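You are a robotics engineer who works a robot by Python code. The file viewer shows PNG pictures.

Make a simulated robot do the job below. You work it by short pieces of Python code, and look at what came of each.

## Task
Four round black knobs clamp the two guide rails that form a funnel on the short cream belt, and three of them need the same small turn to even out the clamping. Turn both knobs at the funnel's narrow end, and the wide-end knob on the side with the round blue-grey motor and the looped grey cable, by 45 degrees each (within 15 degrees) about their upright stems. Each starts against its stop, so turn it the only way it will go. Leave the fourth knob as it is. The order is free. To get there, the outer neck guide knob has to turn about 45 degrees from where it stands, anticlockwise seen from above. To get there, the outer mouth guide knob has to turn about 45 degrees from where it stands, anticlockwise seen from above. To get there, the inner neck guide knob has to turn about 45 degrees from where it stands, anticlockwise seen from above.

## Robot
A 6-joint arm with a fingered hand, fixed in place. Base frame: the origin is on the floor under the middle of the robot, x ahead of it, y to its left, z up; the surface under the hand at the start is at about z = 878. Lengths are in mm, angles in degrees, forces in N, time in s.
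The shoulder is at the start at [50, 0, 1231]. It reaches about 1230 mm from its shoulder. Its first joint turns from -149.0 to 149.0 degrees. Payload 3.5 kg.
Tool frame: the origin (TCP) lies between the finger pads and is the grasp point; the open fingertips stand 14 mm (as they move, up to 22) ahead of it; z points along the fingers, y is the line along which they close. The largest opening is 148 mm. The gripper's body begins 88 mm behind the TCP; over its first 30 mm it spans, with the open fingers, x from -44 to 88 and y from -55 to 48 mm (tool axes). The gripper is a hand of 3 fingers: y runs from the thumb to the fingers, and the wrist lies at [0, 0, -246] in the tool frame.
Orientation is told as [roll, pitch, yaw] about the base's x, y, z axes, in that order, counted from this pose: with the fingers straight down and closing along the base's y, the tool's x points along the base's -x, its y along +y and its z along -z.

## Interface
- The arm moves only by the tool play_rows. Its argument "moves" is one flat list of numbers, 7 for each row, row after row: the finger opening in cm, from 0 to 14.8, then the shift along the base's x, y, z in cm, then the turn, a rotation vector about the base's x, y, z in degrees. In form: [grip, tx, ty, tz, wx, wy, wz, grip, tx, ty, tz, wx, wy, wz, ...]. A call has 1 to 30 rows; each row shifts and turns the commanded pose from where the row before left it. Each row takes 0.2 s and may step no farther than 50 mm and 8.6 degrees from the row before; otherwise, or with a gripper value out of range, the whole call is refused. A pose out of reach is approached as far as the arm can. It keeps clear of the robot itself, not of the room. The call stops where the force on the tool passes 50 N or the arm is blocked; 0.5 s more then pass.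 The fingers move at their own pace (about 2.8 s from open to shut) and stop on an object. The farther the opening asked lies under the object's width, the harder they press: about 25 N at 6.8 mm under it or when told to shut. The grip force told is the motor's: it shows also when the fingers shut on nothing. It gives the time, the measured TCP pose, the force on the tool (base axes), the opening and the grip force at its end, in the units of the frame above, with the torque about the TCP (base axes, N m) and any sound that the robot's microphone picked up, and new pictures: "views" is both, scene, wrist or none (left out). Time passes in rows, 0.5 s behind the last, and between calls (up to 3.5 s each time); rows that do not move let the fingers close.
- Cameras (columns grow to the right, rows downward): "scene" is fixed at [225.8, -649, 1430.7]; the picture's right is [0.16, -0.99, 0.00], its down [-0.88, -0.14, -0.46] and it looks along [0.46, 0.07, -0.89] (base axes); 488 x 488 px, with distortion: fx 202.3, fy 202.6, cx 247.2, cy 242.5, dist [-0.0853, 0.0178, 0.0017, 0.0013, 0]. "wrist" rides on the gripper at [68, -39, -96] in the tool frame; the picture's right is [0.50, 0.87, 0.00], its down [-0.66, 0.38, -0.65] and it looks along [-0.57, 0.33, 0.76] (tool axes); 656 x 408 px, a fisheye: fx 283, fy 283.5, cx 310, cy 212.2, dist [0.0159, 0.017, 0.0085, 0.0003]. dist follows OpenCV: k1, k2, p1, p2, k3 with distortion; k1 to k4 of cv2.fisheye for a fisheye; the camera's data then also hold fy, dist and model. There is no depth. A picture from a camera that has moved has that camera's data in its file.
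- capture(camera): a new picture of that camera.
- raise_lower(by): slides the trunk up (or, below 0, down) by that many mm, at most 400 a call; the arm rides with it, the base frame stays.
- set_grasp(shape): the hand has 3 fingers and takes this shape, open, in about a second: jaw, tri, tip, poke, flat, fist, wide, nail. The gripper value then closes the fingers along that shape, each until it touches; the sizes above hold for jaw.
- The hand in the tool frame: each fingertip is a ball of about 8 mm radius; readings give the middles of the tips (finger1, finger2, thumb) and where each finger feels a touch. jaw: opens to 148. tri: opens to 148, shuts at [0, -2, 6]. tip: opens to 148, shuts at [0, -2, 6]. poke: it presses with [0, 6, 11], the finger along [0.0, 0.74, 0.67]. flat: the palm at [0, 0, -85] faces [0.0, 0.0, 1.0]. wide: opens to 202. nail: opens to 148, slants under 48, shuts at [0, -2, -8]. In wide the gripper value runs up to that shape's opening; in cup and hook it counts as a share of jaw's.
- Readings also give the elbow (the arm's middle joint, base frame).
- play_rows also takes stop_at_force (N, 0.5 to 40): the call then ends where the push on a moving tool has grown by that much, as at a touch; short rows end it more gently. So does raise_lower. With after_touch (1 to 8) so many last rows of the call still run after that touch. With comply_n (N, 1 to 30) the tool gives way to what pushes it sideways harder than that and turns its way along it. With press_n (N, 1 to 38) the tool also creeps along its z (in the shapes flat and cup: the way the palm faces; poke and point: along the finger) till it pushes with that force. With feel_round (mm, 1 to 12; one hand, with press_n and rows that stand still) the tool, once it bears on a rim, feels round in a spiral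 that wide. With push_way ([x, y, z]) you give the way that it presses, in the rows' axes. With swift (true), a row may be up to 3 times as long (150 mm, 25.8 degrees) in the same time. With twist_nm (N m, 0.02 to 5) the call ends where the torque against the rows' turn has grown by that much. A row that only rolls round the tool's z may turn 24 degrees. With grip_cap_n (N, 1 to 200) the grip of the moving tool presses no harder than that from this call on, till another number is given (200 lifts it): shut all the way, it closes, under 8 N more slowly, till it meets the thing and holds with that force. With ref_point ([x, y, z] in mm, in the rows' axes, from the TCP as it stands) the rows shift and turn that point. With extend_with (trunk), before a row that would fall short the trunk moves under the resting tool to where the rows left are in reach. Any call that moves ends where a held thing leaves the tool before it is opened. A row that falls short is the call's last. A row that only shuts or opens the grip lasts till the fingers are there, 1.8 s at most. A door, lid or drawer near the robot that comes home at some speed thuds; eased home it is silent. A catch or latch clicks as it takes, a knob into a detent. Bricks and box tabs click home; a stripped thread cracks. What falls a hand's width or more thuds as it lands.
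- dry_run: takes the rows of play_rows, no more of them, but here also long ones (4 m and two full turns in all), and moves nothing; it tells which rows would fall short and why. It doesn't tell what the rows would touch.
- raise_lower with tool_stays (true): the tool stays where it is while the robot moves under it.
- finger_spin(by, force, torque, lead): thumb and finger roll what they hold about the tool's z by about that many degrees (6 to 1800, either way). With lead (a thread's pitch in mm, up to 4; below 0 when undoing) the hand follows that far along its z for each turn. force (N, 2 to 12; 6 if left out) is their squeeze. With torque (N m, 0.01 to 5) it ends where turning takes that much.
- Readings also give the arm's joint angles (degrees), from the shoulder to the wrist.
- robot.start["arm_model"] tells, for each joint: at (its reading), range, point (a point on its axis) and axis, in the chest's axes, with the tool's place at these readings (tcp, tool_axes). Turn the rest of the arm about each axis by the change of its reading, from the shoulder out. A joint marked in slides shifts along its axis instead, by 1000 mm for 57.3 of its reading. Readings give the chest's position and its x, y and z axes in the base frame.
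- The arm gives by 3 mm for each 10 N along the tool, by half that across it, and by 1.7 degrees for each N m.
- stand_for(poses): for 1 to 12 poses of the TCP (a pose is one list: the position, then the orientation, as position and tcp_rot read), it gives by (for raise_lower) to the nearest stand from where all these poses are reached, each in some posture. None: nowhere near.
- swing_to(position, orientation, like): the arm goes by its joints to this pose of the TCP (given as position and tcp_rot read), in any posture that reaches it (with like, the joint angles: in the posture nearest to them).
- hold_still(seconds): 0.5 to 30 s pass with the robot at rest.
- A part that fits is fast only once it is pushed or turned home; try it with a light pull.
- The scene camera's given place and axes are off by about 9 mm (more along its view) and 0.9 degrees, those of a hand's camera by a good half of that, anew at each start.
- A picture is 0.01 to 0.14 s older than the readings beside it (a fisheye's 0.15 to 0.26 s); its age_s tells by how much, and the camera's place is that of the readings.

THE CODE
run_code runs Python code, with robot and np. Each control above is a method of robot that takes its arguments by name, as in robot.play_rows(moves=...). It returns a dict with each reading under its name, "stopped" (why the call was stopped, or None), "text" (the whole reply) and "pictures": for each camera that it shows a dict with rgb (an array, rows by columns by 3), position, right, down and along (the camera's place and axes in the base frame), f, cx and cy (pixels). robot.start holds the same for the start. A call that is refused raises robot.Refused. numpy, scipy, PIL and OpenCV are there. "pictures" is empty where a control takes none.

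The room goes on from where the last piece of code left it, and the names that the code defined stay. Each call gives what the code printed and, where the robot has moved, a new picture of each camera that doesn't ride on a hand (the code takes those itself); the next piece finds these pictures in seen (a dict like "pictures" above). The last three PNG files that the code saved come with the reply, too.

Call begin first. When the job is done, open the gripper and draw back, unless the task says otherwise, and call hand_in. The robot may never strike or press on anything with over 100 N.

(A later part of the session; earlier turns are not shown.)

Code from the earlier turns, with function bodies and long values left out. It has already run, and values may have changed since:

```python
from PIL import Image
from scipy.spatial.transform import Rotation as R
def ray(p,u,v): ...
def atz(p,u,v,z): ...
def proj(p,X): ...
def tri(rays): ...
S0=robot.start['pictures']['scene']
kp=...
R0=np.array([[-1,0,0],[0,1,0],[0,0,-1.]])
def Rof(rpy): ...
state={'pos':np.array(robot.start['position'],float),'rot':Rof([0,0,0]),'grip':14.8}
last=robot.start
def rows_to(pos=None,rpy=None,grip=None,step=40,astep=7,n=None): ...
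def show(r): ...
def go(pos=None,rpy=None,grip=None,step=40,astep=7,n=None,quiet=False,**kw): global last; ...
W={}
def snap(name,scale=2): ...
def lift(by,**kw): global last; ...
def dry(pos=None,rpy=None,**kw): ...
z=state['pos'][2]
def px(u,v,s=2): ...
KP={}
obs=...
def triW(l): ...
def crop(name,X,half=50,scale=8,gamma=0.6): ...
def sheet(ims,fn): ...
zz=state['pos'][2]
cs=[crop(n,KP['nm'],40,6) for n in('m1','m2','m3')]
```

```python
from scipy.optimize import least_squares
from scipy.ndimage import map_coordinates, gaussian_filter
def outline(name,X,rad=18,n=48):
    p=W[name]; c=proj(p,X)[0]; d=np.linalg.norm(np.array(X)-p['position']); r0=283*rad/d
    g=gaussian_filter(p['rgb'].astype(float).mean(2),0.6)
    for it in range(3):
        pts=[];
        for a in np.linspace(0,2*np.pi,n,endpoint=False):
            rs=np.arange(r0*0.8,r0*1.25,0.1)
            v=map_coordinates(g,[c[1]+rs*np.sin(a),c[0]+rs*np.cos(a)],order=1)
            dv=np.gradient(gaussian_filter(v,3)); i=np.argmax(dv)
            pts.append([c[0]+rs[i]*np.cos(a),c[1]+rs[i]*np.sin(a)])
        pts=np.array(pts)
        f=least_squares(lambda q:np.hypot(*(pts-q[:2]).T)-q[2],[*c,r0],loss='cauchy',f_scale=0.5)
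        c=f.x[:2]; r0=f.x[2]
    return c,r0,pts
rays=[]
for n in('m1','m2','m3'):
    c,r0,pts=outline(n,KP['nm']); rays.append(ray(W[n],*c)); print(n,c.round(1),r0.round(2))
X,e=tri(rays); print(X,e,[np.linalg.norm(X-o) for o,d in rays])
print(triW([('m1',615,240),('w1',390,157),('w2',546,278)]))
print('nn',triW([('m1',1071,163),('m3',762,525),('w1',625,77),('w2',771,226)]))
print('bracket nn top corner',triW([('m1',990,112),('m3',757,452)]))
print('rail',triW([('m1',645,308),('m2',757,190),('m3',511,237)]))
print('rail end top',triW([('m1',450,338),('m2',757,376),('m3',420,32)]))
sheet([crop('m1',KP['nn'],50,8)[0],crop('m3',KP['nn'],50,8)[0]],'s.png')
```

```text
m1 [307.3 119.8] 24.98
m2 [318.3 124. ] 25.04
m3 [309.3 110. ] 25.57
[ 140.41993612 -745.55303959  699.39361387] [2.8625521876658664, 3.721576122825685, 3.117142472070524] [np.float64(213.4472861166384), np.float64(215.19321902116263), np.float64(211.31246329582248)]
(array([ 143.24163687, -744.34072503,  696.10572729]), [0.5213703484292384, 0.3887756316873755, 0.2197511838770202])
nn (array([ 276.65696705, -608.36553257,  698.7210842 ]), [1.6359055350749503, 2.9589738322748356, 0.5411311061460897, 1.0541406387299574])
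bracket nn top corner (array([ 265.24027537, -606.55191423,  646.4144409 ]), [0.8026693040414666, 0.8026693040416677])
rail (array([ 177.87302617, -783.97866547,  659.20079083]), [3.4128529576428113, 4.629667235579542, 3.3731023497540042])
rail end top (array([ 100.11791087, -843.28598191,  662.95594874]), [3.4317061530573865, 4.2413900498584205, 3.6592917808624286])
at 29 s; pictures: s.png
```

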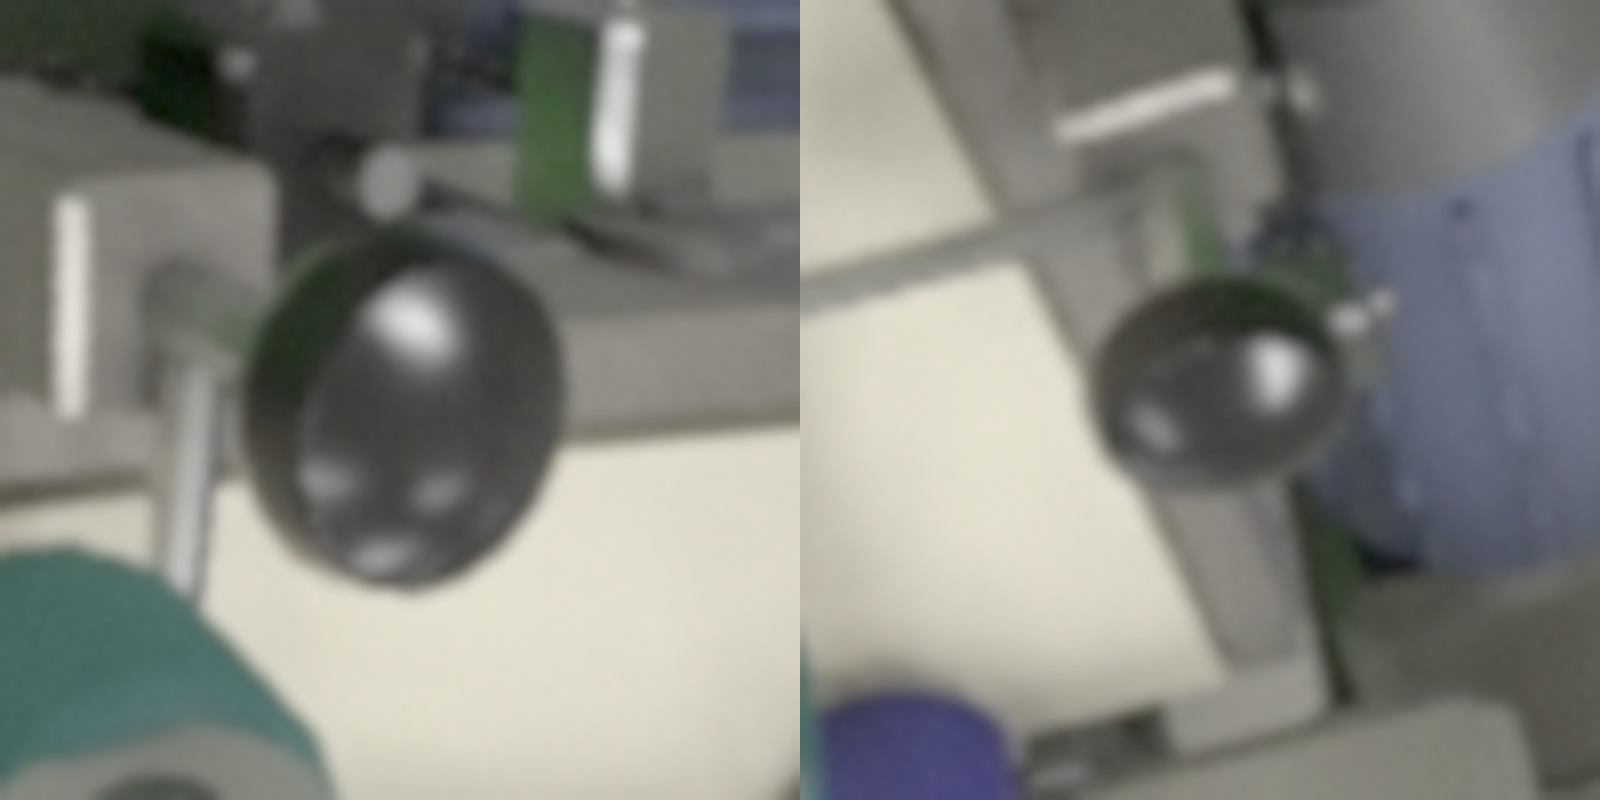

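```python
def corr(p,q):
    M=np.stack([p['right'],p['down'],p['along']],1)
    M2=M@R.from_rotvec(q[3:6],degrees=True).as_matrix()
    pp=dict(p); pp['position']=np.array(p['position'])+M@q[:3]; pp['right'],pp['down'],pp['along']=M2.T
    return pp
OB={k:[(n,*px(u,v)) for n,u,v in l] for k,l in obs.items()}
OB['nm']+=[('m1',307.3,119.8),('m2',318.3,124.0),('m3',309.3,110.0)]
OB['nn']+=[('m1',*px(1071,163)),('m3',*px(762,525))]
OB['fm']+=[('m1',*px(746,669))]
OB['r1']=[(n,*px(u,v)) for n,u,v in [('m1',645,308),('m2',757,190),('m3',511,237),('w2',571,310),('w1',430,198)]]
OB['scr']=[(n,*px(u,v)) for n,u,v in [('m2',648,486),('w2',365,272),('w1',240,180)]]
OB['red']=[(n,*px(u,v)) for n,u,v in [('m1',532,648),('m2',1183,383),('w2',516,541),('w1',417,483),('w3',433,350)]]
def bundle(OB):
    keys=list(OB); X0=[tri([ray(W[n],u,v) for n,u,v in OB[k]])[0] for k in keys]
    def res(x):
        q=x[:6]; out=list(q[:3]/3.)+list(q[3:]/0.4); C={n:corr(W[n],q) for n in W}
        for i,k in enumerate(keys):
            for n,u,v in OB[k]: out+=list((proj(C[n],x[6+3*i:9+3*i])[0]-[u,v])/0.5)
        return np.array(out)
    f=least_squares(res,np.r_[np.zeros(6),np.ravel(X0)],loss='soft_l1')
    print('q',f.x[:6].round(2),'rms px',np.sqrt(np.mean(f.fun[6:]**2))*.5)
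    P={k:f.x[6+3*i:9+3*i] for i,k in enumerate(keys)}
    for k in P: print(k,P[k].round(1))
    return f.x[:6],P
Q,P=bundle(OB)
M=np.stack([W['m1'][k] for k in('right','down','along')],1)
print('m1 cam',W['m1']['position'],corr(W['m1'],Q)['position'])
```

```text
q [-1.42  0.35 -0.05 -0.12 -0.52 -0.14] rms px 0.5110431001405034
nn [ 273.3 -612.4  700.7]
nm [ 139.  -746.3  700.8]
fn [ 545.8 -860.5  703.2]
fm [  406.1 -1002.1   702.3]
r1 [ 176.4 -784.8  660.3]
scr [ -21.4 -851.8  642.4]
red [  272.3 -1150.6   650.7]
m1 cam [ 103.8 -673.1  896.8] [ 102.68492672 -674.01050865  897.05985173]
at 29 s; pictures: none, as the robot has not moved
```

```python
go([140,-748,zz],[0,0,-110])
r=robot.set_grasp(shape='tri'); print(r['fingertips'],r['finger_gap'])
for g in (6.5,3.8):
    r=go(grip=g,quiet=True); r=robot.hold_still(seconds=0.5); print(g,r['fingertips'],r['finger_gap'],r['position'])
snap('t1')
print(r['text'])
```

```text
{'stopped': None, 'time_s': 32.2, 'position': [139.3, -744.7, 800.6], 'tcp_rot': [-0.1, -0.1, -110.0], 'wrist_force': [0.2, -0.7, -0.1], 'ft_torque': [0.01, -0.02, 0.02], 'finger_gap': 148.0, 'gripper_force': 0.1, 'joint angles': [83.2, 0.0, 8.7, 9.1, -0.2, -90.0, -63.1]}
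[[71.0, 40.8, 6.1], [-70.9, 40.6, 5.6], [0.0, -81.3, 6.3]] 148.0
6.5 [[34.9, 20.6, 6.1], [-34.8, 20.2, 6.0], [-0.5, -41.0, 5.8]] 63.9 [139.5, -744.6, 800.6]
3.8 [[23.2, 12.6, 5.9], [-22.5, 13.3, 5.9], [0.0, -26.6, 5.3]] 37.3 [139.5, -744.6, 800.6]
time_s: 37.7
position: [139.5, -744.6, 800.6]
tcp_rot: [-0.1, -0.1, -109.9]
wrist_force: [0.7, -0.4, -0.5]
mean force: [-0.23, -0.06, 0.2]
ft_torque: [-0.04, -0.01, 0.02]
finger_gap: 37.3
gripper_force: 0.0
shape: tri
fingertips: [[23.2, 12.6, 5.9], [-22.5, 13.3, 5.9], [0.0, -26.6, 5.3]]
joint angles: [83.2, 0.0, 8.7, 9.1, -0.2, -90.0, -63.3]
elbow: [125.8, -643.2, 1048.0]
trunk travel left (down, up): [-561.0, 409.0]
chest position: [-0.5, -0.6, 1045.8]
chest axes: [[1.0, 0.0, 0.0], [0.0, 1.0, 0.0001], [0.0, -0.0001, 1.0]]
at 38 s; pictures: scene, t1.png
```

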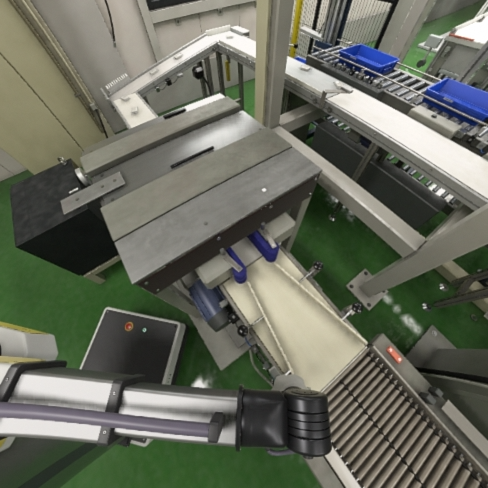

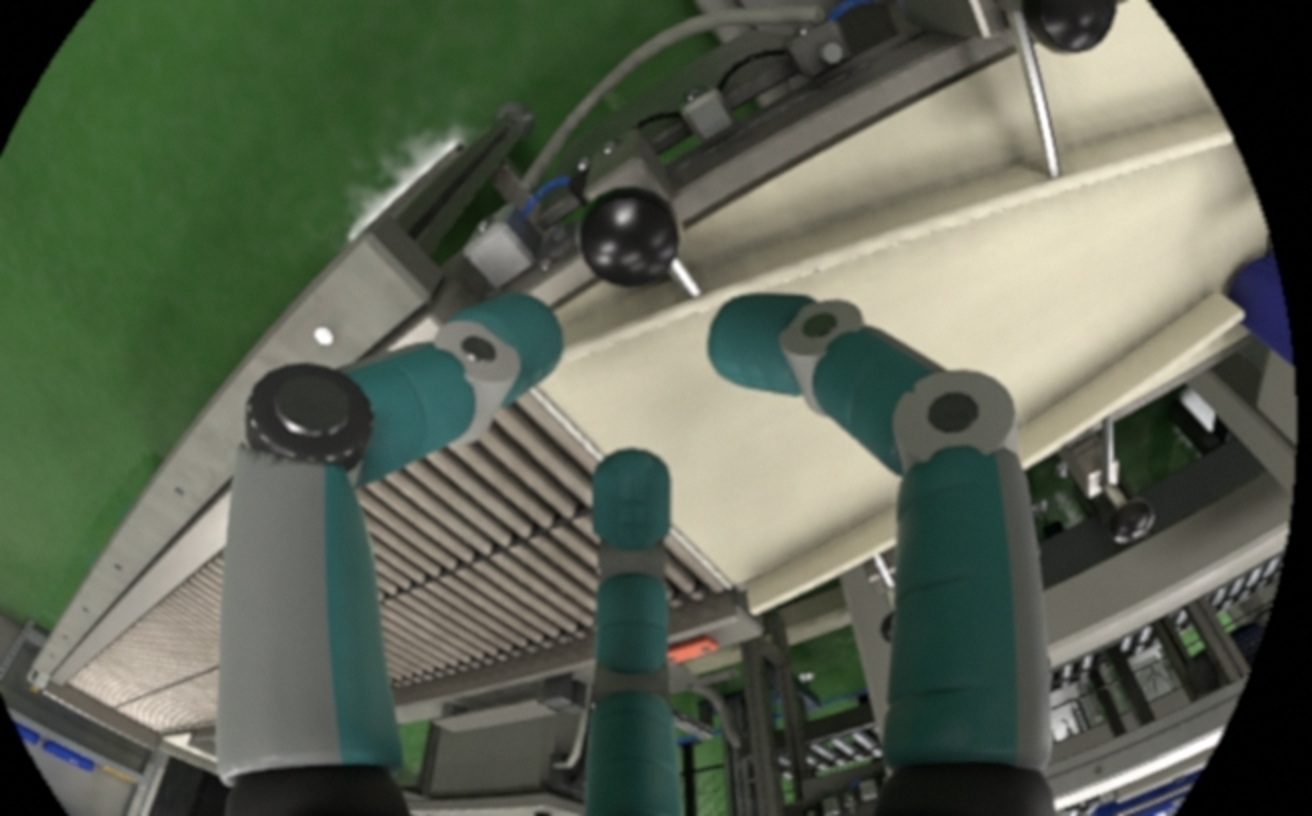

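```python
def tool2base(r,v): return np.array(r['position'])+Rof(r['tcp_rot']).as_matrix()@R0@np.array(v)
print([ (proj(corr(W['t1'],Q),tool2base(r,t))[0]*2+.5).round() for t in r['fingertips']])
go(grip=7.0,quiet=True)
def nudge(target,quiet=True):
    d=np.array(target[:2])-np.array(last['position'][:2])
    return go(state['pos']+[d[0],d[1],0],quiet=quiet)
lift(738-state['pos'][2],stop_at_force=8)
last=robot.hold_still(seconds=0.6); show(last)
snap('m4')
c,r0,pts=outline('m4',P['nm']); print(c,r0,proj(corr(W['m4'],Q),P['nm']))
```

```text
[array([738., 337.]), array([633., 469.]), array([526., 340.])]
{'stopped': None, 'time_s': 43.1, 'position': [137.9, -744.4, 738.0], 'tcp_rot': [-0.1, -0.1, -109.9], 'wrist_force': [0.0, -0.4, -0.7], 'ft_torque': [0.02, 0.02, 0.03], 'finger_gap': 69.8, 'gripper_force': 0.1, 'joint angles': [83.2, 0.0, 8.7, 9.1, -0.2, -90.0, -63.3]}
{'stopped': None, 'time_s': 43.7, 'position': [137.9, -744.4, 738.0], 'tcp_rot': [-0.1, -0.1, -109.9], 'wrist_force': [0.0, 1.1, -0.1], 'ft_torque': [0.03, -0.01, 0.04], 'finger_gap': 69.8, 'gripper_force': 0.0, 'joint angles': [83.2, 0.0, 8.7, 9.1, -0.2, -90.0, -63.3]}
[315.23167425 160.08796531] 33.23917662582079 [[313.54075522 160.05955032]]
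at 44 s; pictures: scene, m4.png
```

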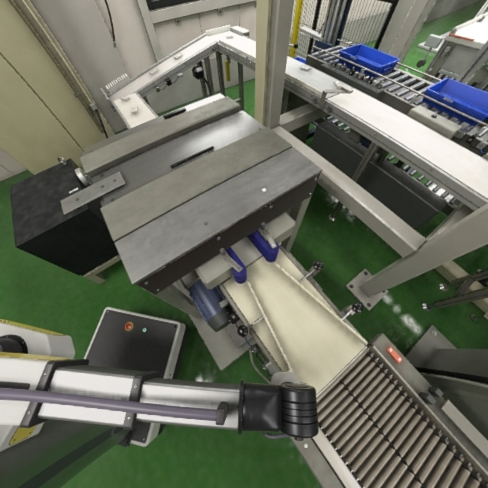

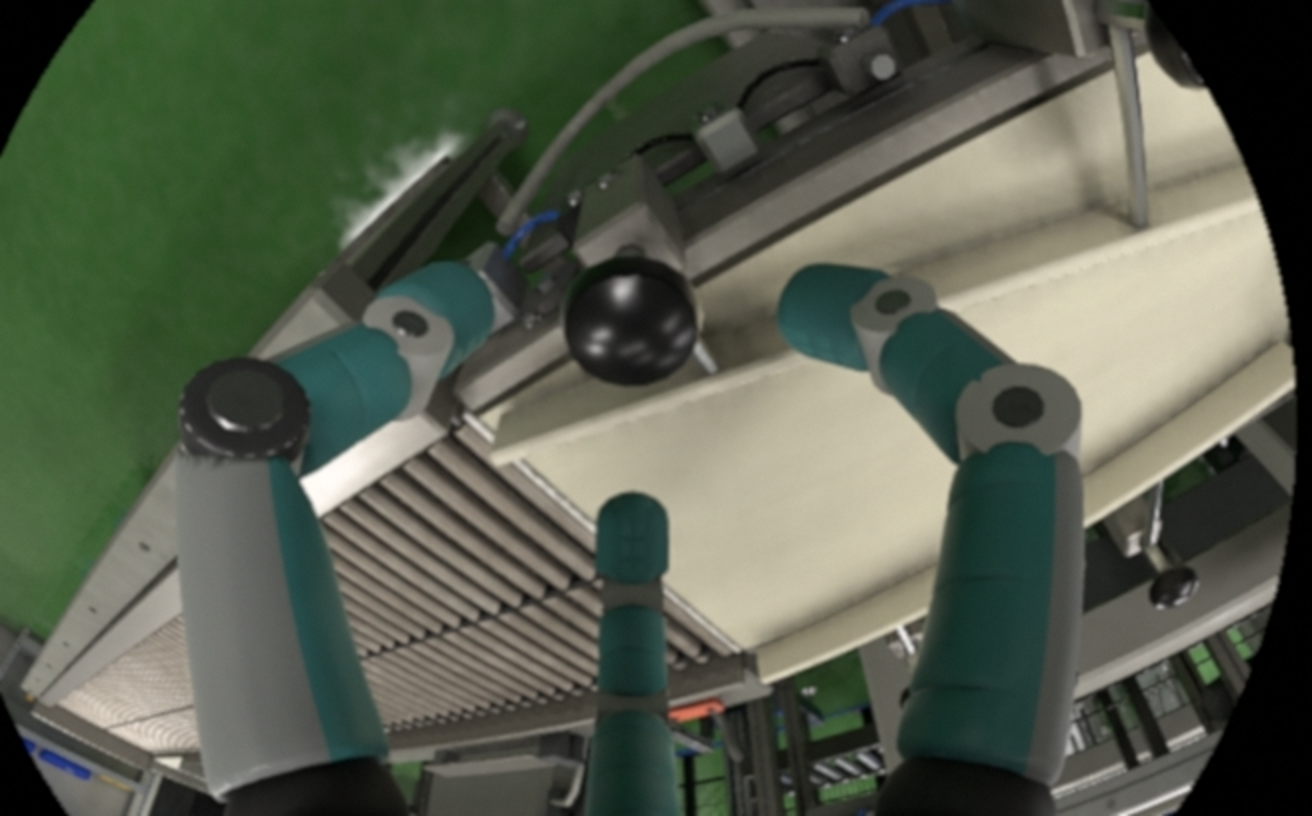

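```python
OB['nm']+=[('m4',*c)]
c,r0,pts=outline('t1',P['nm']); OB['nm']+=[('t1',*c)]
OB['fn']+=[('t1',*px(1132,521)),('m4',*px(1174,587))]
Q,P=bundle(OB)
nudge(P['nm']); show(last)
lift(P['nm'][2]+5.5-last['position'][2],stop_at_force=8)
last=robot.hold_still(seconds=0.6); show(last)
snap('m5')
c,r0,pts=outline('m5',P['nm']); print(c,r0,proj(corr(W['m5'],Q),P['nm']),proj(corr(W['m5'],Q),tool2base(last,[0,0,6])))
```

```text
q [-1.9   0.48  0.16 -0.09 -0.46 -0.1 ] rms px 0.516049449084797
nn [ 273.4 -612.5  700.6]
nm [ 139.2 -746.2  701. ]
fn [ 546.3 -859.6  703.4]
fm [  406.2 -1002.2   702.1]
r1 [ 176.5 -784.7  660.3]
scr [ -20.9 -851.3  642.8]
red [  272.4 -1150.2   650.8]
{'stopped': None, 'time_s': 44.2, 'position': [139.9, -748.0, 738.2], 'tcp_rot': [-0.1, -0.1, -109.9], 'wrist_force': [0.3, 0.6, 0.0], 'ft_torque': [-0.01, -0.02, 0.03], 'finger_gap': 69.8, 'gripper_force': 0.0, 'joint angles': [83.0, 0.0, 8.8, 9.1, -0.2, -90.0, -63.1]}
{'stopped': None, 'time_s': 46.7, 'position': [139.5, -747.3, 705.8], 'tcp_rot': [-0.1, -0.1, -109.9], 'wrist_force': [0.4, -0.1, -1.0], 'ft_torque': [-0.01, -0.06, -0.01], 'finger_gap': 69.8, 'gripper_force': 0.1, 'joint angles': [83.1, 0.0, 8.8, 9.1, -0.2, -90.0, -63.2]}
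{'stopped': None, 'time_s': 47.3, 'position': [139.5, -747.3, 705.9], 'tcp_rot': [-0.1, -0.1, -109.9], 'wrist_force': [-0.5, 0.1, -0.3], 'ft_torque': [0.0, 0.01, -0.01], 'finger_gap': 69.8, 'gripper_force': 0.0, 'joint angles': [83.1, 0.0, 8.8, 9.1, -0.2, -90.0, -63.2]}
[312.00457053 191.30793311] 40.367375973302096 [[312.95705492 192.03080209]] [[313.16776056 192.61116447]]
at 47 s; pictures: scene, m5.png
```

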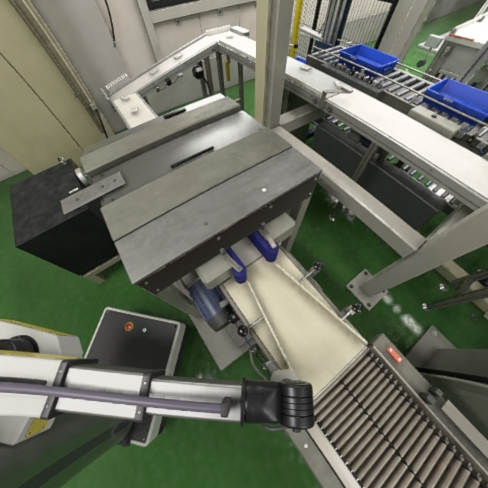

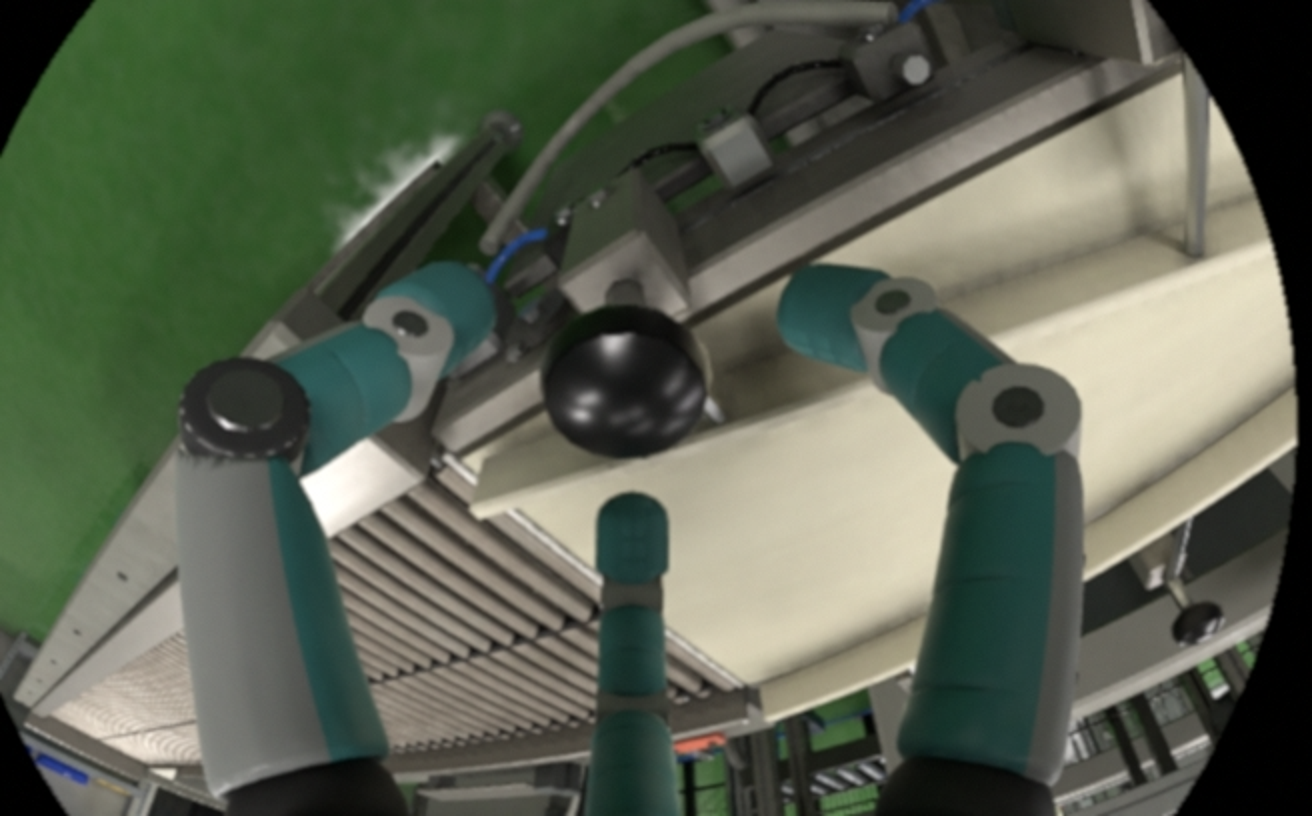

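```python
def still(g,n=4,**kw):
    global last
    last=robot.play_rows(moves=[g,0,0,0,0,0,0]*n,**kw); state['grip']=g; return last
f0=robot.hold_still(seconds=1.0); print([l for l in f0['text'].split('\n') if 'mean' in l]); print(f0.keys())
still(4.6,2)
r=still(0,8,grip_cap_n=6)
r=robot.hold_still(seconds=1.0); print(r['text'])
snap('m6')
```

```text
['mean force: [-0.12, 0.2, -0.22]']
dict_keys(['stopped', 'text', 'time_s', 'position', 'tcp_rot', 'wrist_force', 'mean force', 'ft_torque', 'finger_gap', 'gripper_force', 'shape', 'fingertips', 'joint angles', 'elbow', 'trunk travel left (down, up)', 'chest position', 'chest axes', 'pictures'])
time_s: 53.1
position: [139.1, -747.2, 706.0]
tcp_rot: [-0.2, -0.1, -109.9]
wrist_force: [-2.0, 1.3, 1.3]
mean force: [-1.85, 0.57, 0.1]
ft_torque: [0.01, 0.05, 0.0]
finger_gap: 34.2
gripper_force: 6.5
shape: tri
fingertips: [[20.2, 12.0, 6.3], [-20.6, 12.3, 5.8], [0.4, -27.3, 5.7]]
touch: [[16.3, 8.5, 6.6], [-16.4, 8.0, 7.7], [0.0, -22.1, 8.2]]
joint angles: [83.1, 0.0, 8.8, 9.1, -0.2, -90.0, -63.2]
elbow: [130.2, -647.6, 952.2]
trunk travel left (down, up): [-467.0, 503.0]
chest position: [0.2, -0.3, 952.6]
chest axes: [[1.0, 0.0, 0.0001], [0.0, 1.0, 0.0001], [-0.0001, -0.0001, 1.0]]
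at 53 s; pictures: scene, m6.png
```

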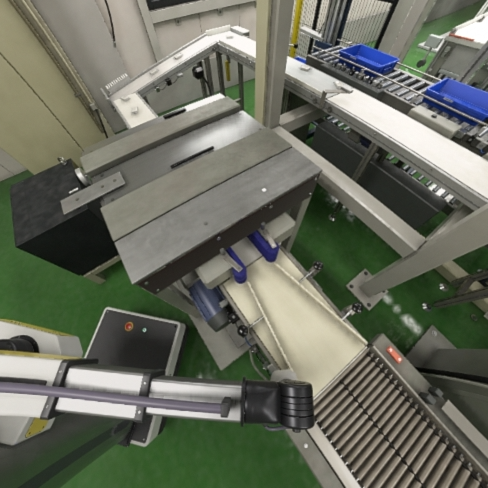

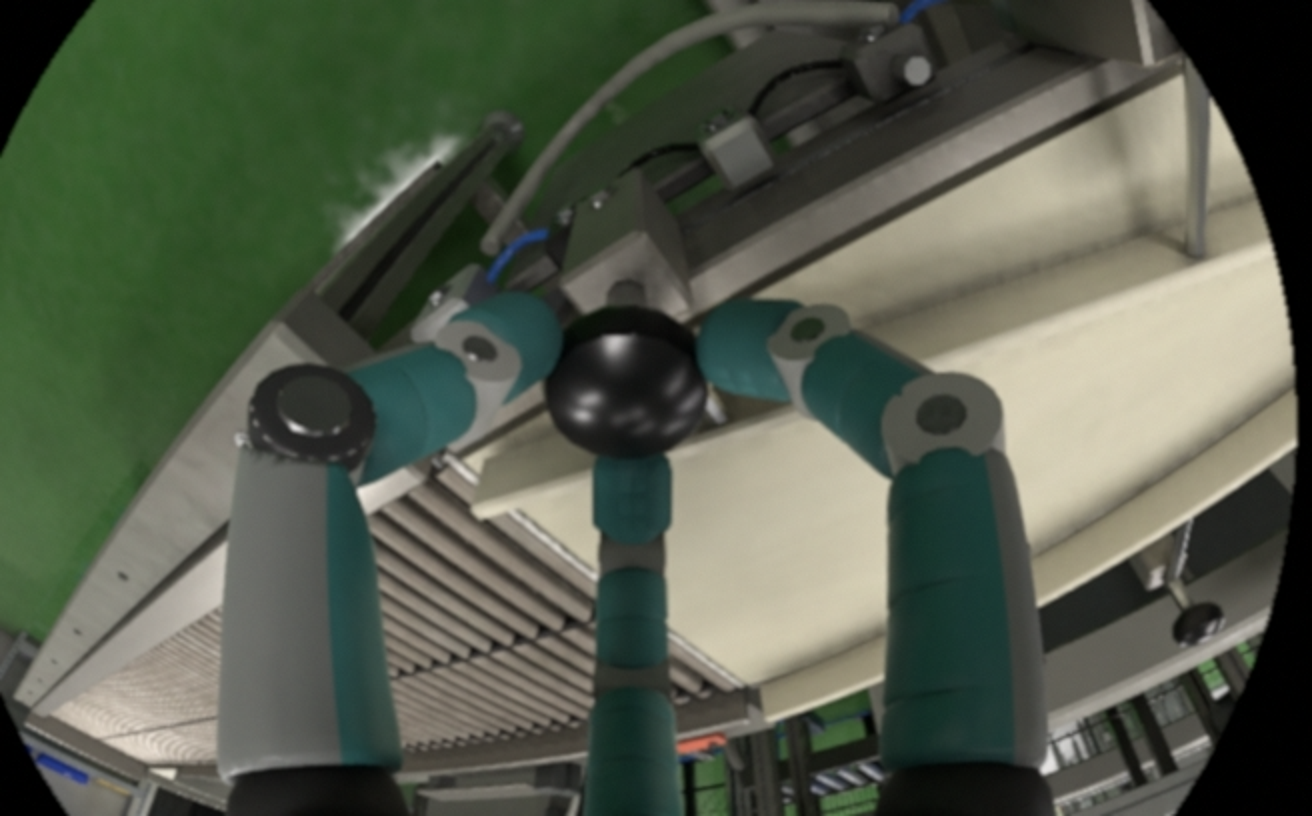

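```python
def circ(pts):
    pts=np.array(pts)[:,:2]; A=np.c_[2*pts,np.ones(3)]; s=np.linalg.solve(A,(pts**2).sum(1)); return s[:2],np.sqrt(s[2]+s[:2]@s[:2])
def knobfrom(r):
    c,rad=circ(r['fingertips']); X=tool2base(r,[*c,6]); print('tips centre',c.round(1),rad.round(1),'->',X.round(1),'touch',r.get('touch'),'F',r.get('mean force'),'T',r['ft_torque']); return X
K=knobfrom(r)
still(5.5,4)
lift(-2.5)
nudge(K); last=robot.hold_still(seconds=0.5); show(last)
still(4.6,2); still(0,8,grip_cap_n=6)
r=last=robot.hold_still(seconds=1.0); show(r); K=knobfrom(r); print(r['fingertips'])
```

```text
tips centre [-0.3 -2.3] 25.0 -> [ 136.8 -746.7  700. ] touch [[16.3, 8.5, 6.6], [-16.4, 8.0, 7.7], [0.0, -22.1, 8.2]] F [-1.85, 0.57, 0.1] T [0.01, 0.05, 0.0]
{'stopped': None, 'time_s': 55.7, 'position': [141.3, -747.4, 703.4], 'tcp_rot': [-0.1, -0.1, -109.9], 'wrist_force': [-0.8, 0.2, -0.3], 'ft_torque': [-0.02, 0.0, 0.03], 'finger_gap': 54.3, 'gripper_force': 0.1, 'joint angles': [83.1, 0.0, 8.8, 9.1, -0.2, -90.0, -63.2]}
{'stopped': None, 'time_s': 56.7, 'position': [136.7, -747.6, 704.5], 'tcp_rot': [-0.1, -0.1, -109.9], 'wrist_force': [0.6, 1.4, 0.2], 'ft_torque': [0.02, -0.01, 0.01], 'finger_gap': 54.3, 'gripper_force': 0.0, 'joint angles': [83.4, 0.0, 8.7, 9.1, -0.2, -90.0, -63.5]}
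{'stopped': None, 'time_s': 61.3, 'position': [136.6, -747.8, 704.4], 'tcp_rot': [-0.1, -0.1, -109.9], 'wrist_force': [1.3, -1.2, 0.5], 'ft_torque': [-0.02, -0.01, -0.03], 'finger_gap': 36.2, 'gripper_force': 4.6, 'joint angles': [83.4, 0.0, 8.7, 9.1, -0.1, -89.9, -63.5]}
tips centre [1.8 2. ] 25.6 -> [ 139.1 -746.8  698.4] touch [[19.4, 11.0, 7.5], [-16.2, 9.4, 7.0], [-1.3, -18.1, 7.9]] F [1.54, -1.15, 0.04] T [-0.02, -0.01, -0.03]
[[24.3, 14.3, 5.6], [-22.0, 11.4, 5.8], [0.8, -23.6, 5.7]]
at 61 s; pictures: scene
```

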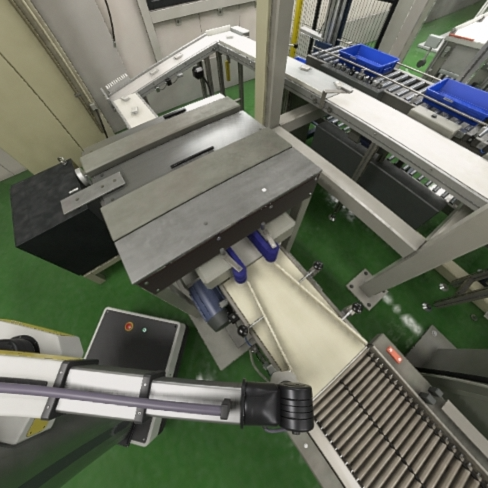

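```python
still(5.5,4)
lift(-1.5)
go(state['pos']+[1.3,0.8,0]); 
still(4.6,2); still(0,8,grip_cap_n=6)
r=last=robot.hold_still(seconds=1.0); show(r); K=knobfrom(r)
still(0,5,grip_cap_n=20)
r=last=robot.hold_still(seconds=1.0); show(r); K=knobfrom(r); print(r['fingertips'])
snap('m7')
```

```text
{'stopped': None, 'time_s': 63.9, 'position': [134.7, -746.6, 701.7], 'tcp_rot': [-0.1, -0.1, -109.9], 'wrist_force': [0.1, 0.3, -0.7], 'ft_torque': [-0.01, -0.03, 0.01], 'finger_gap': 55.3, 'gripper_force': 0.0, 'joint angles': [83.4, 0.0, 8.7, 9.1, -0.2, -90.0, -63.5]}
{'stopped': None, 'time_s': 64.4, 'position': [135.7, -746.4, 701.4], 'tcp_rot': [-0.1, -0.1, -109.9], 'wrist_force': [-0.3, -0.4, -0.2], 'ft_torque': [0.03, 0.02, 0.03], 'finger_gap': 55.3, 'gripper_force': 0.0, 'joint angles': [83.3, 0.0, 8.7, 9.1, -0.2, -90.0, -63.5]}
{'stopped': None, 'time_s': 69.2, 'position': [136.0, -746.8, 701.1], 'tcp_rot': [-0.1, -0.1, -109.9], 'wrist_force': [0.6, -1.0, -1.2], 'ft_torque': [-0.02, -0.03, -0.05], 'finger_gap': 35.2, 'gripper_force': 6.3, 'joint angles': [83.3, 0.0, 8.7, 9.1, -0.1, -90.0, -63.4]}
tips centre [ 0.7 -0.2] 25.9 -> [ 136.  -746.1  695.1] touch [[18.1, 10.8, 5.4], [-17.3, 10.4, 5.2], [-0.1, -19.1, 5.6]] F [1.04, -0.93, -0.02] T [-0.02, -0.03, -0.05]
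{'stopped': None, 'time_s': 71.3, 'position': [137.4, -746.8, 701.2], 'tcp_rot': [-0.2, 0.0, -109.9], 'wrist_force': [0.7, 0.3, -5.7], 'ft_torque': [-0.01, 0.01, 0.02], 'finger_gap': 34.5, 'gripper_force': 20.0, 'joint angles': [83.3, 0.0, 8.7, 9.1, -0.2, -90.0, -63.4]}
tips centre [0.6 1.3] 24.3 -> [ 138.8 -746.7  695.2] touch [[18.5, 9.9, 4.2], [-16.6, 9.0, 3.2], [0.1, -19.0, 3.7]] F [0.49, 0.34, -5.91] T [-0.01, 0.01, 0.02]
[[22.1, 12.5, 5.5], [-21.0, 12.4, 5.9], [0.4, -23.0, 5.2]]
at 71 s; pictures: scene, m7.png
```

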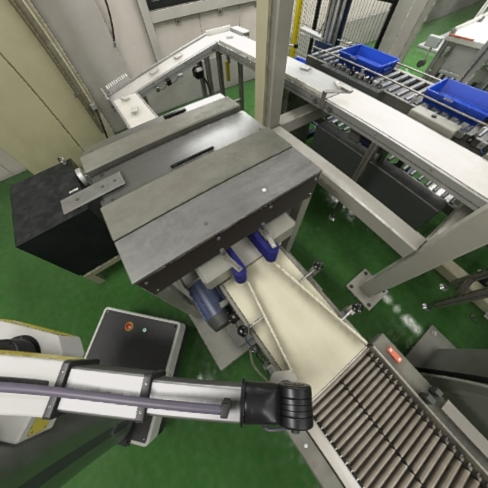

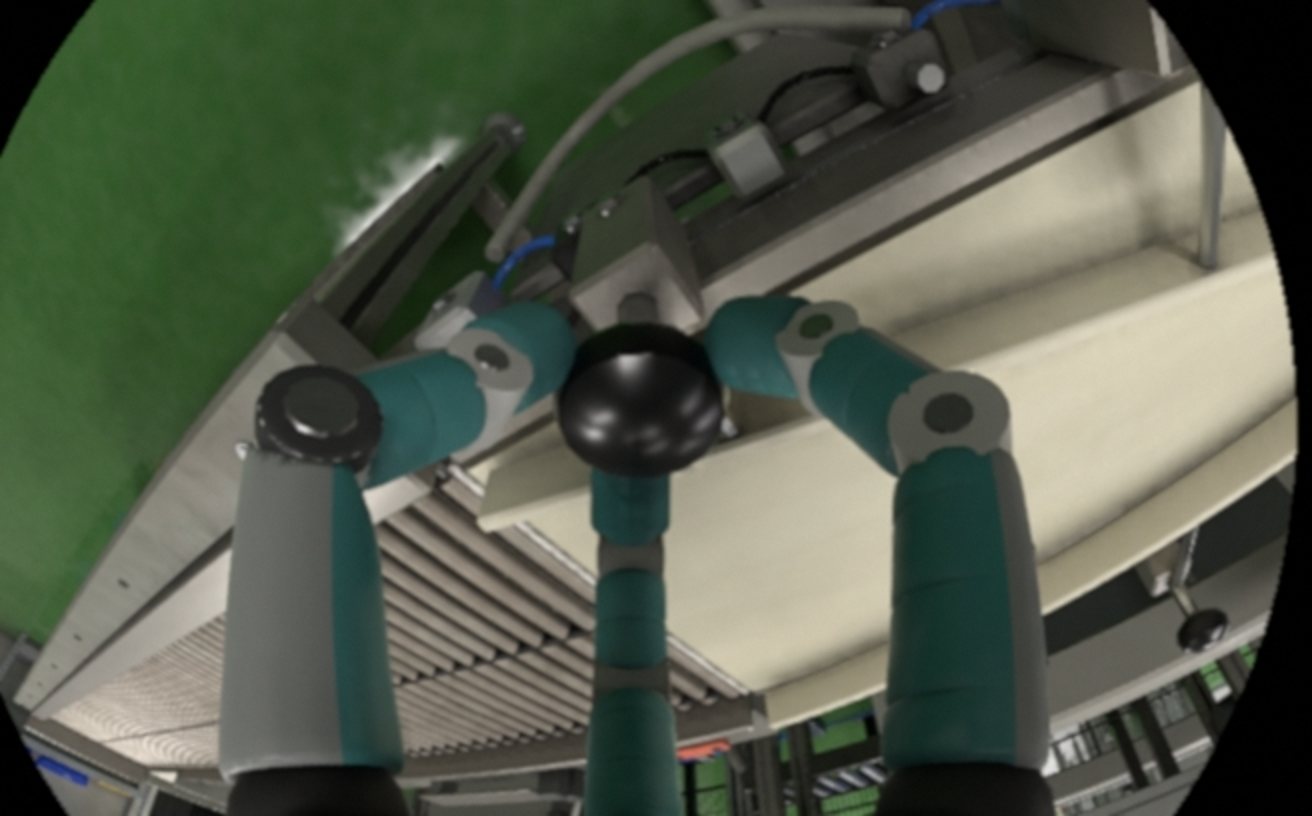

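```python
LOG={}
def turn(tag,deg,n=3,tw=0.7):
    global last
    r=robot.play_rows(moves=[0,0,0,0,0,0,deg/n]*n,twist_nm=tw)
    st=r['stopped']; T1=r['ft_torque']
    if st: print('STOP',r['text'])
    r=last=robot.hold_still(seconds=0.5)
    state['rot']=Rof([0,0,deg])*state['rot'] if not st else Rof([0,0,r['tcp_rot'][2]])
    p=robot.capture(camera='wrist')['pictures']['wrist']
    LOG.setdefault(tag,[]).append((r,p))
    print('yaw',r['tcp_rot'][2],'pos',r['position'],'T',T1,r['ft_torque'],'F',r['mean force'],'gap',r['finger_gap'],r['gripper_force'],'touch',r.get('touch'),[l for l in r['text'].split('\n') if 'sound' in l or 'hear' in l])
    return st
LOG['nm']=[(last,W['m7'])]
for i in range(3):
    if turn('nm',5): break
def kcrop(p,half=55,s=5,c=(319,198)):
    return Image.fromarray((255*(p['rgb']/255.)**0.6).astype(np.uint8)).crop((c[0]-half,c[1]-half,c[0]+half,c[1]+half)).resize((2*half*s,)*2,Image.BICUBIC)
sheet([kcrop(p,s=4) for r,p in LOG['nm']],'s.png')
```

```text
yaw -105.4 pos [137.7, -746.3, 701.2] T [0.05, 0.0, -0.23] [0.02, -0.02, -0.24] F [0.51, 2.54, -6.7] gap 34.5 19.9 touch [[17.0, 10.6, 3.7], [-18.1, 9.0, 4.1], [-0.1, -19.2, 4.0]] []
yaw -100.7 pos [137.8, -746.7, 701.3] T [0.0, 0.03, -0.33] [0.0, 0.0, -0.31] F [-0.08, 2.11, -5.95] gap 34.3 19.7 touch [[18.5, 10.7, 4.3], [-17.7, 10.0, 3.6], [0.3, -19.6, 4.1]] []
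yaw -95.5 pos [137.8, -746.7, 701.1] T [0.01, 0.04, -0.28] [0.02, 0.05, -0.28] F [-0.84, -1.65, -5.89] gap 34.7 19.8 touch [[18.1, 9.1, 4.1], [-17.7, 10.4, 3.6], [0.2, -18.4, 2.8]] []
at 76 s; pictures: scene, s.png
```

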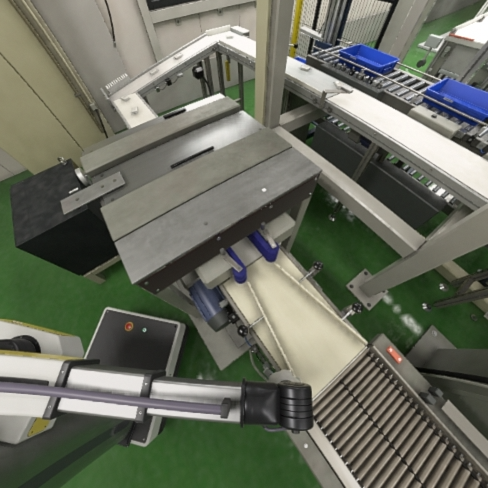

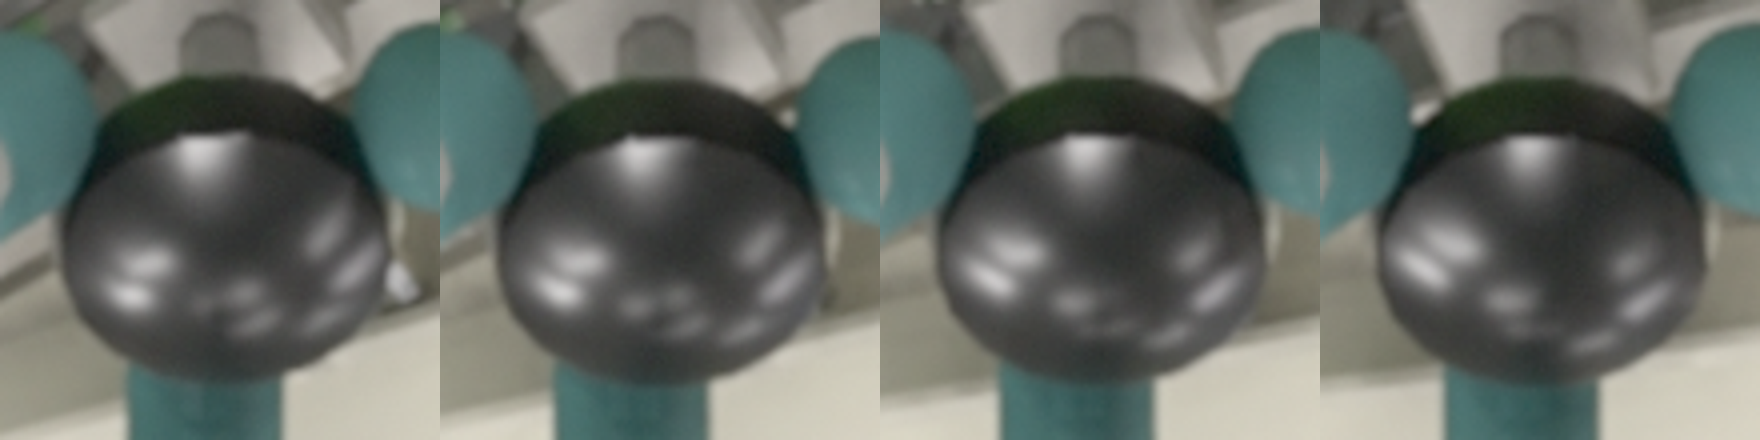

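```python
def kc2(p,c=(320,199),hw=50,hh=45,s=8,lo=0,hi=90):
    g=p['rgb'].astype(float).mean(2)
    g=np.clip((g-lo)/(hi-lo),0,1)**0.8*255
    return Image.fromarray(g.astype(np.uint8)).crop((c[0]-hw,c[1]-hh,c[0]+hw,c[1]+hh)).resize((2*hw*s,2*hh*s),Image.LANCZOS)
def grid(ims,nc,fn):
    w,h=ims[0].size; nr=(len(ims)+nc-1)//nc; S=Image.new('RGB',(w*nc,h*nr))
    for i,im in enumerate(ims): S.paste(im,(w*(i%nc),h*(i//nc)))
    S.save(fn)
grid([kc2(p) for r,p in LOG['nm']],2,'s.png')
```

```text
at 76 s; pictures: s.png
```

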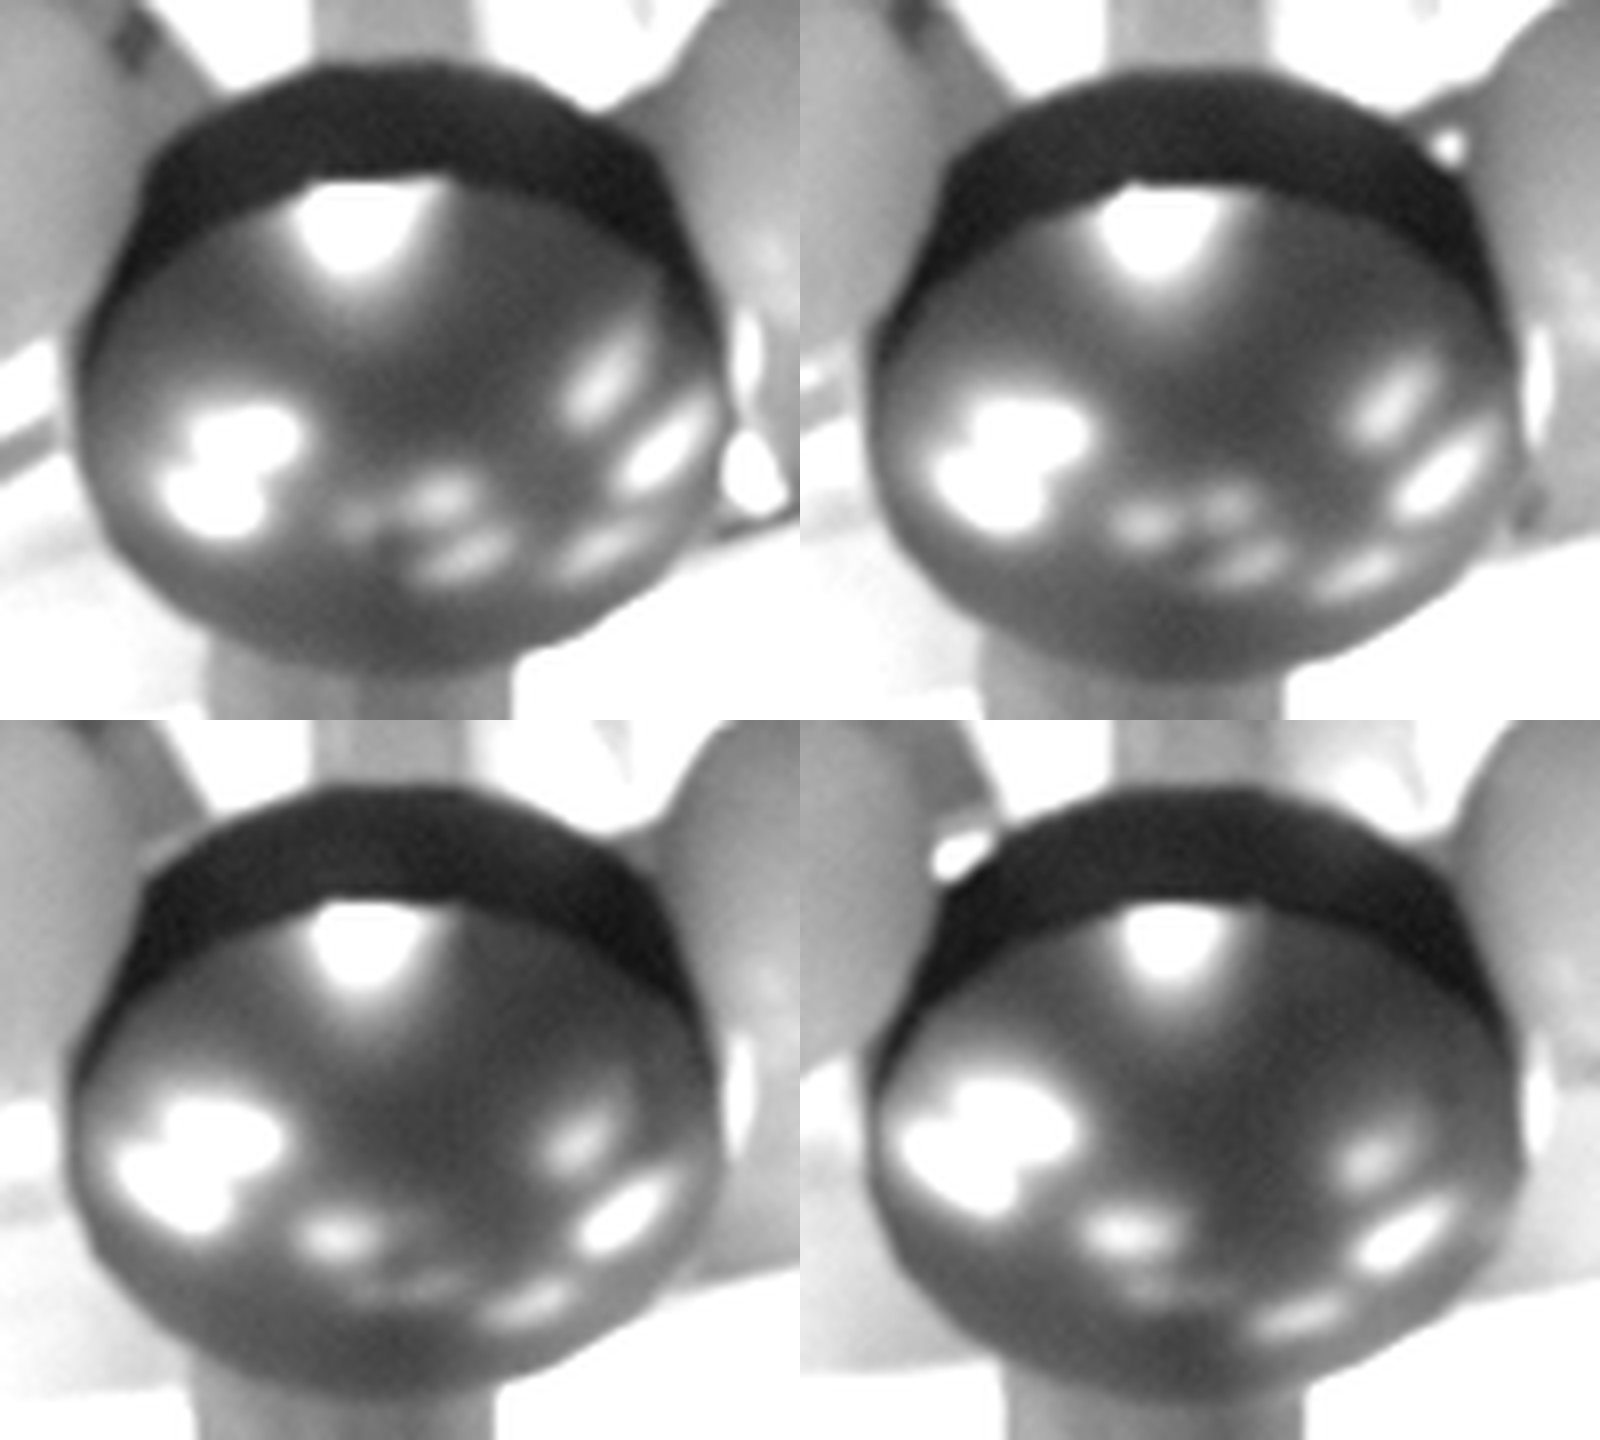

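```python
for i in range(6):
    if turn('nm',5.5): break
grid([kc2(p,s=5) for r,p in LOG['nm'][1:]],3,'s.png')
```

```text
yaw -90.1 pos [137.7, -746.8, 701.1] T [-0.01, 0.04, -0.3] [0.02, 0.03, -0.28] F [0.17, -1.86, -5.8] gap 34.7 20.0 touch [[17.8, 11.4, 4.3], [-18.3, 10.2, 3.9], [-0.1, -18.9, 4.6]] []
yaw -84.6 pos [137.8, -747.0, 701.1] T [0.02, 0.02, -0.27] [0.0, 0.05, -0.32] F [0.63, -2.29, -5.83] gap 34.7 20.5 touch [[18.1, 10.2, 4.3], [-17.6, 10.4, 4.2], [-0.2, -19.1, 4.0]] []
yaw -79.3 pos [137.8, -747.1, 701.1] T [-0.07, 0.05, -0.26] [-0.01, 0.0, -0.3] F [0.86, -2.13, -5.93] gap 34.8 19.8 touch [[17.5, 10.4, 4.0], [-18.4, 9.9, 4.5], [0.7, -19.5, 4.2]] []
yaw -73.5 pos [137.9, -747.2, 701.1] T [-0.03, 0.08, -0.34] [0.0, 0.02, -0.28] F [0.59, -1.67, -6.1] gap 34.8 19.8 touch [[17.7, 10.3, 4.8], [-17.0, 10.5, 5.0], [-0.2, -19.2, 4.0]] []
yaw -68.1 pos [137.9, -747.2, 701.1] T [-0.01, 0.02, -0.27] [0.02, 0.03, -0.3] F [0.76, -2.4, -6.01] gap 34.8 20.0 touch [[18.0, 11.2, 4.0], [-18.7, 10.1, 4.0], [-0.9, -18.7, 3.6]] []
yaw -62.8 pos [137.4, -746.1, 701.6] T [-0.04, 0.02, -0.31] [-0.04, 0.05, -0.29] F [0.58, -2.34, -5.88] gap 34.8 20.3 touch [[19.0, 11.0, 3.9], [-18.2, 9.0, 4.1], [0.4, -18.6, 4.1]] []
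at 86 s; pictures: scene, s.png
```

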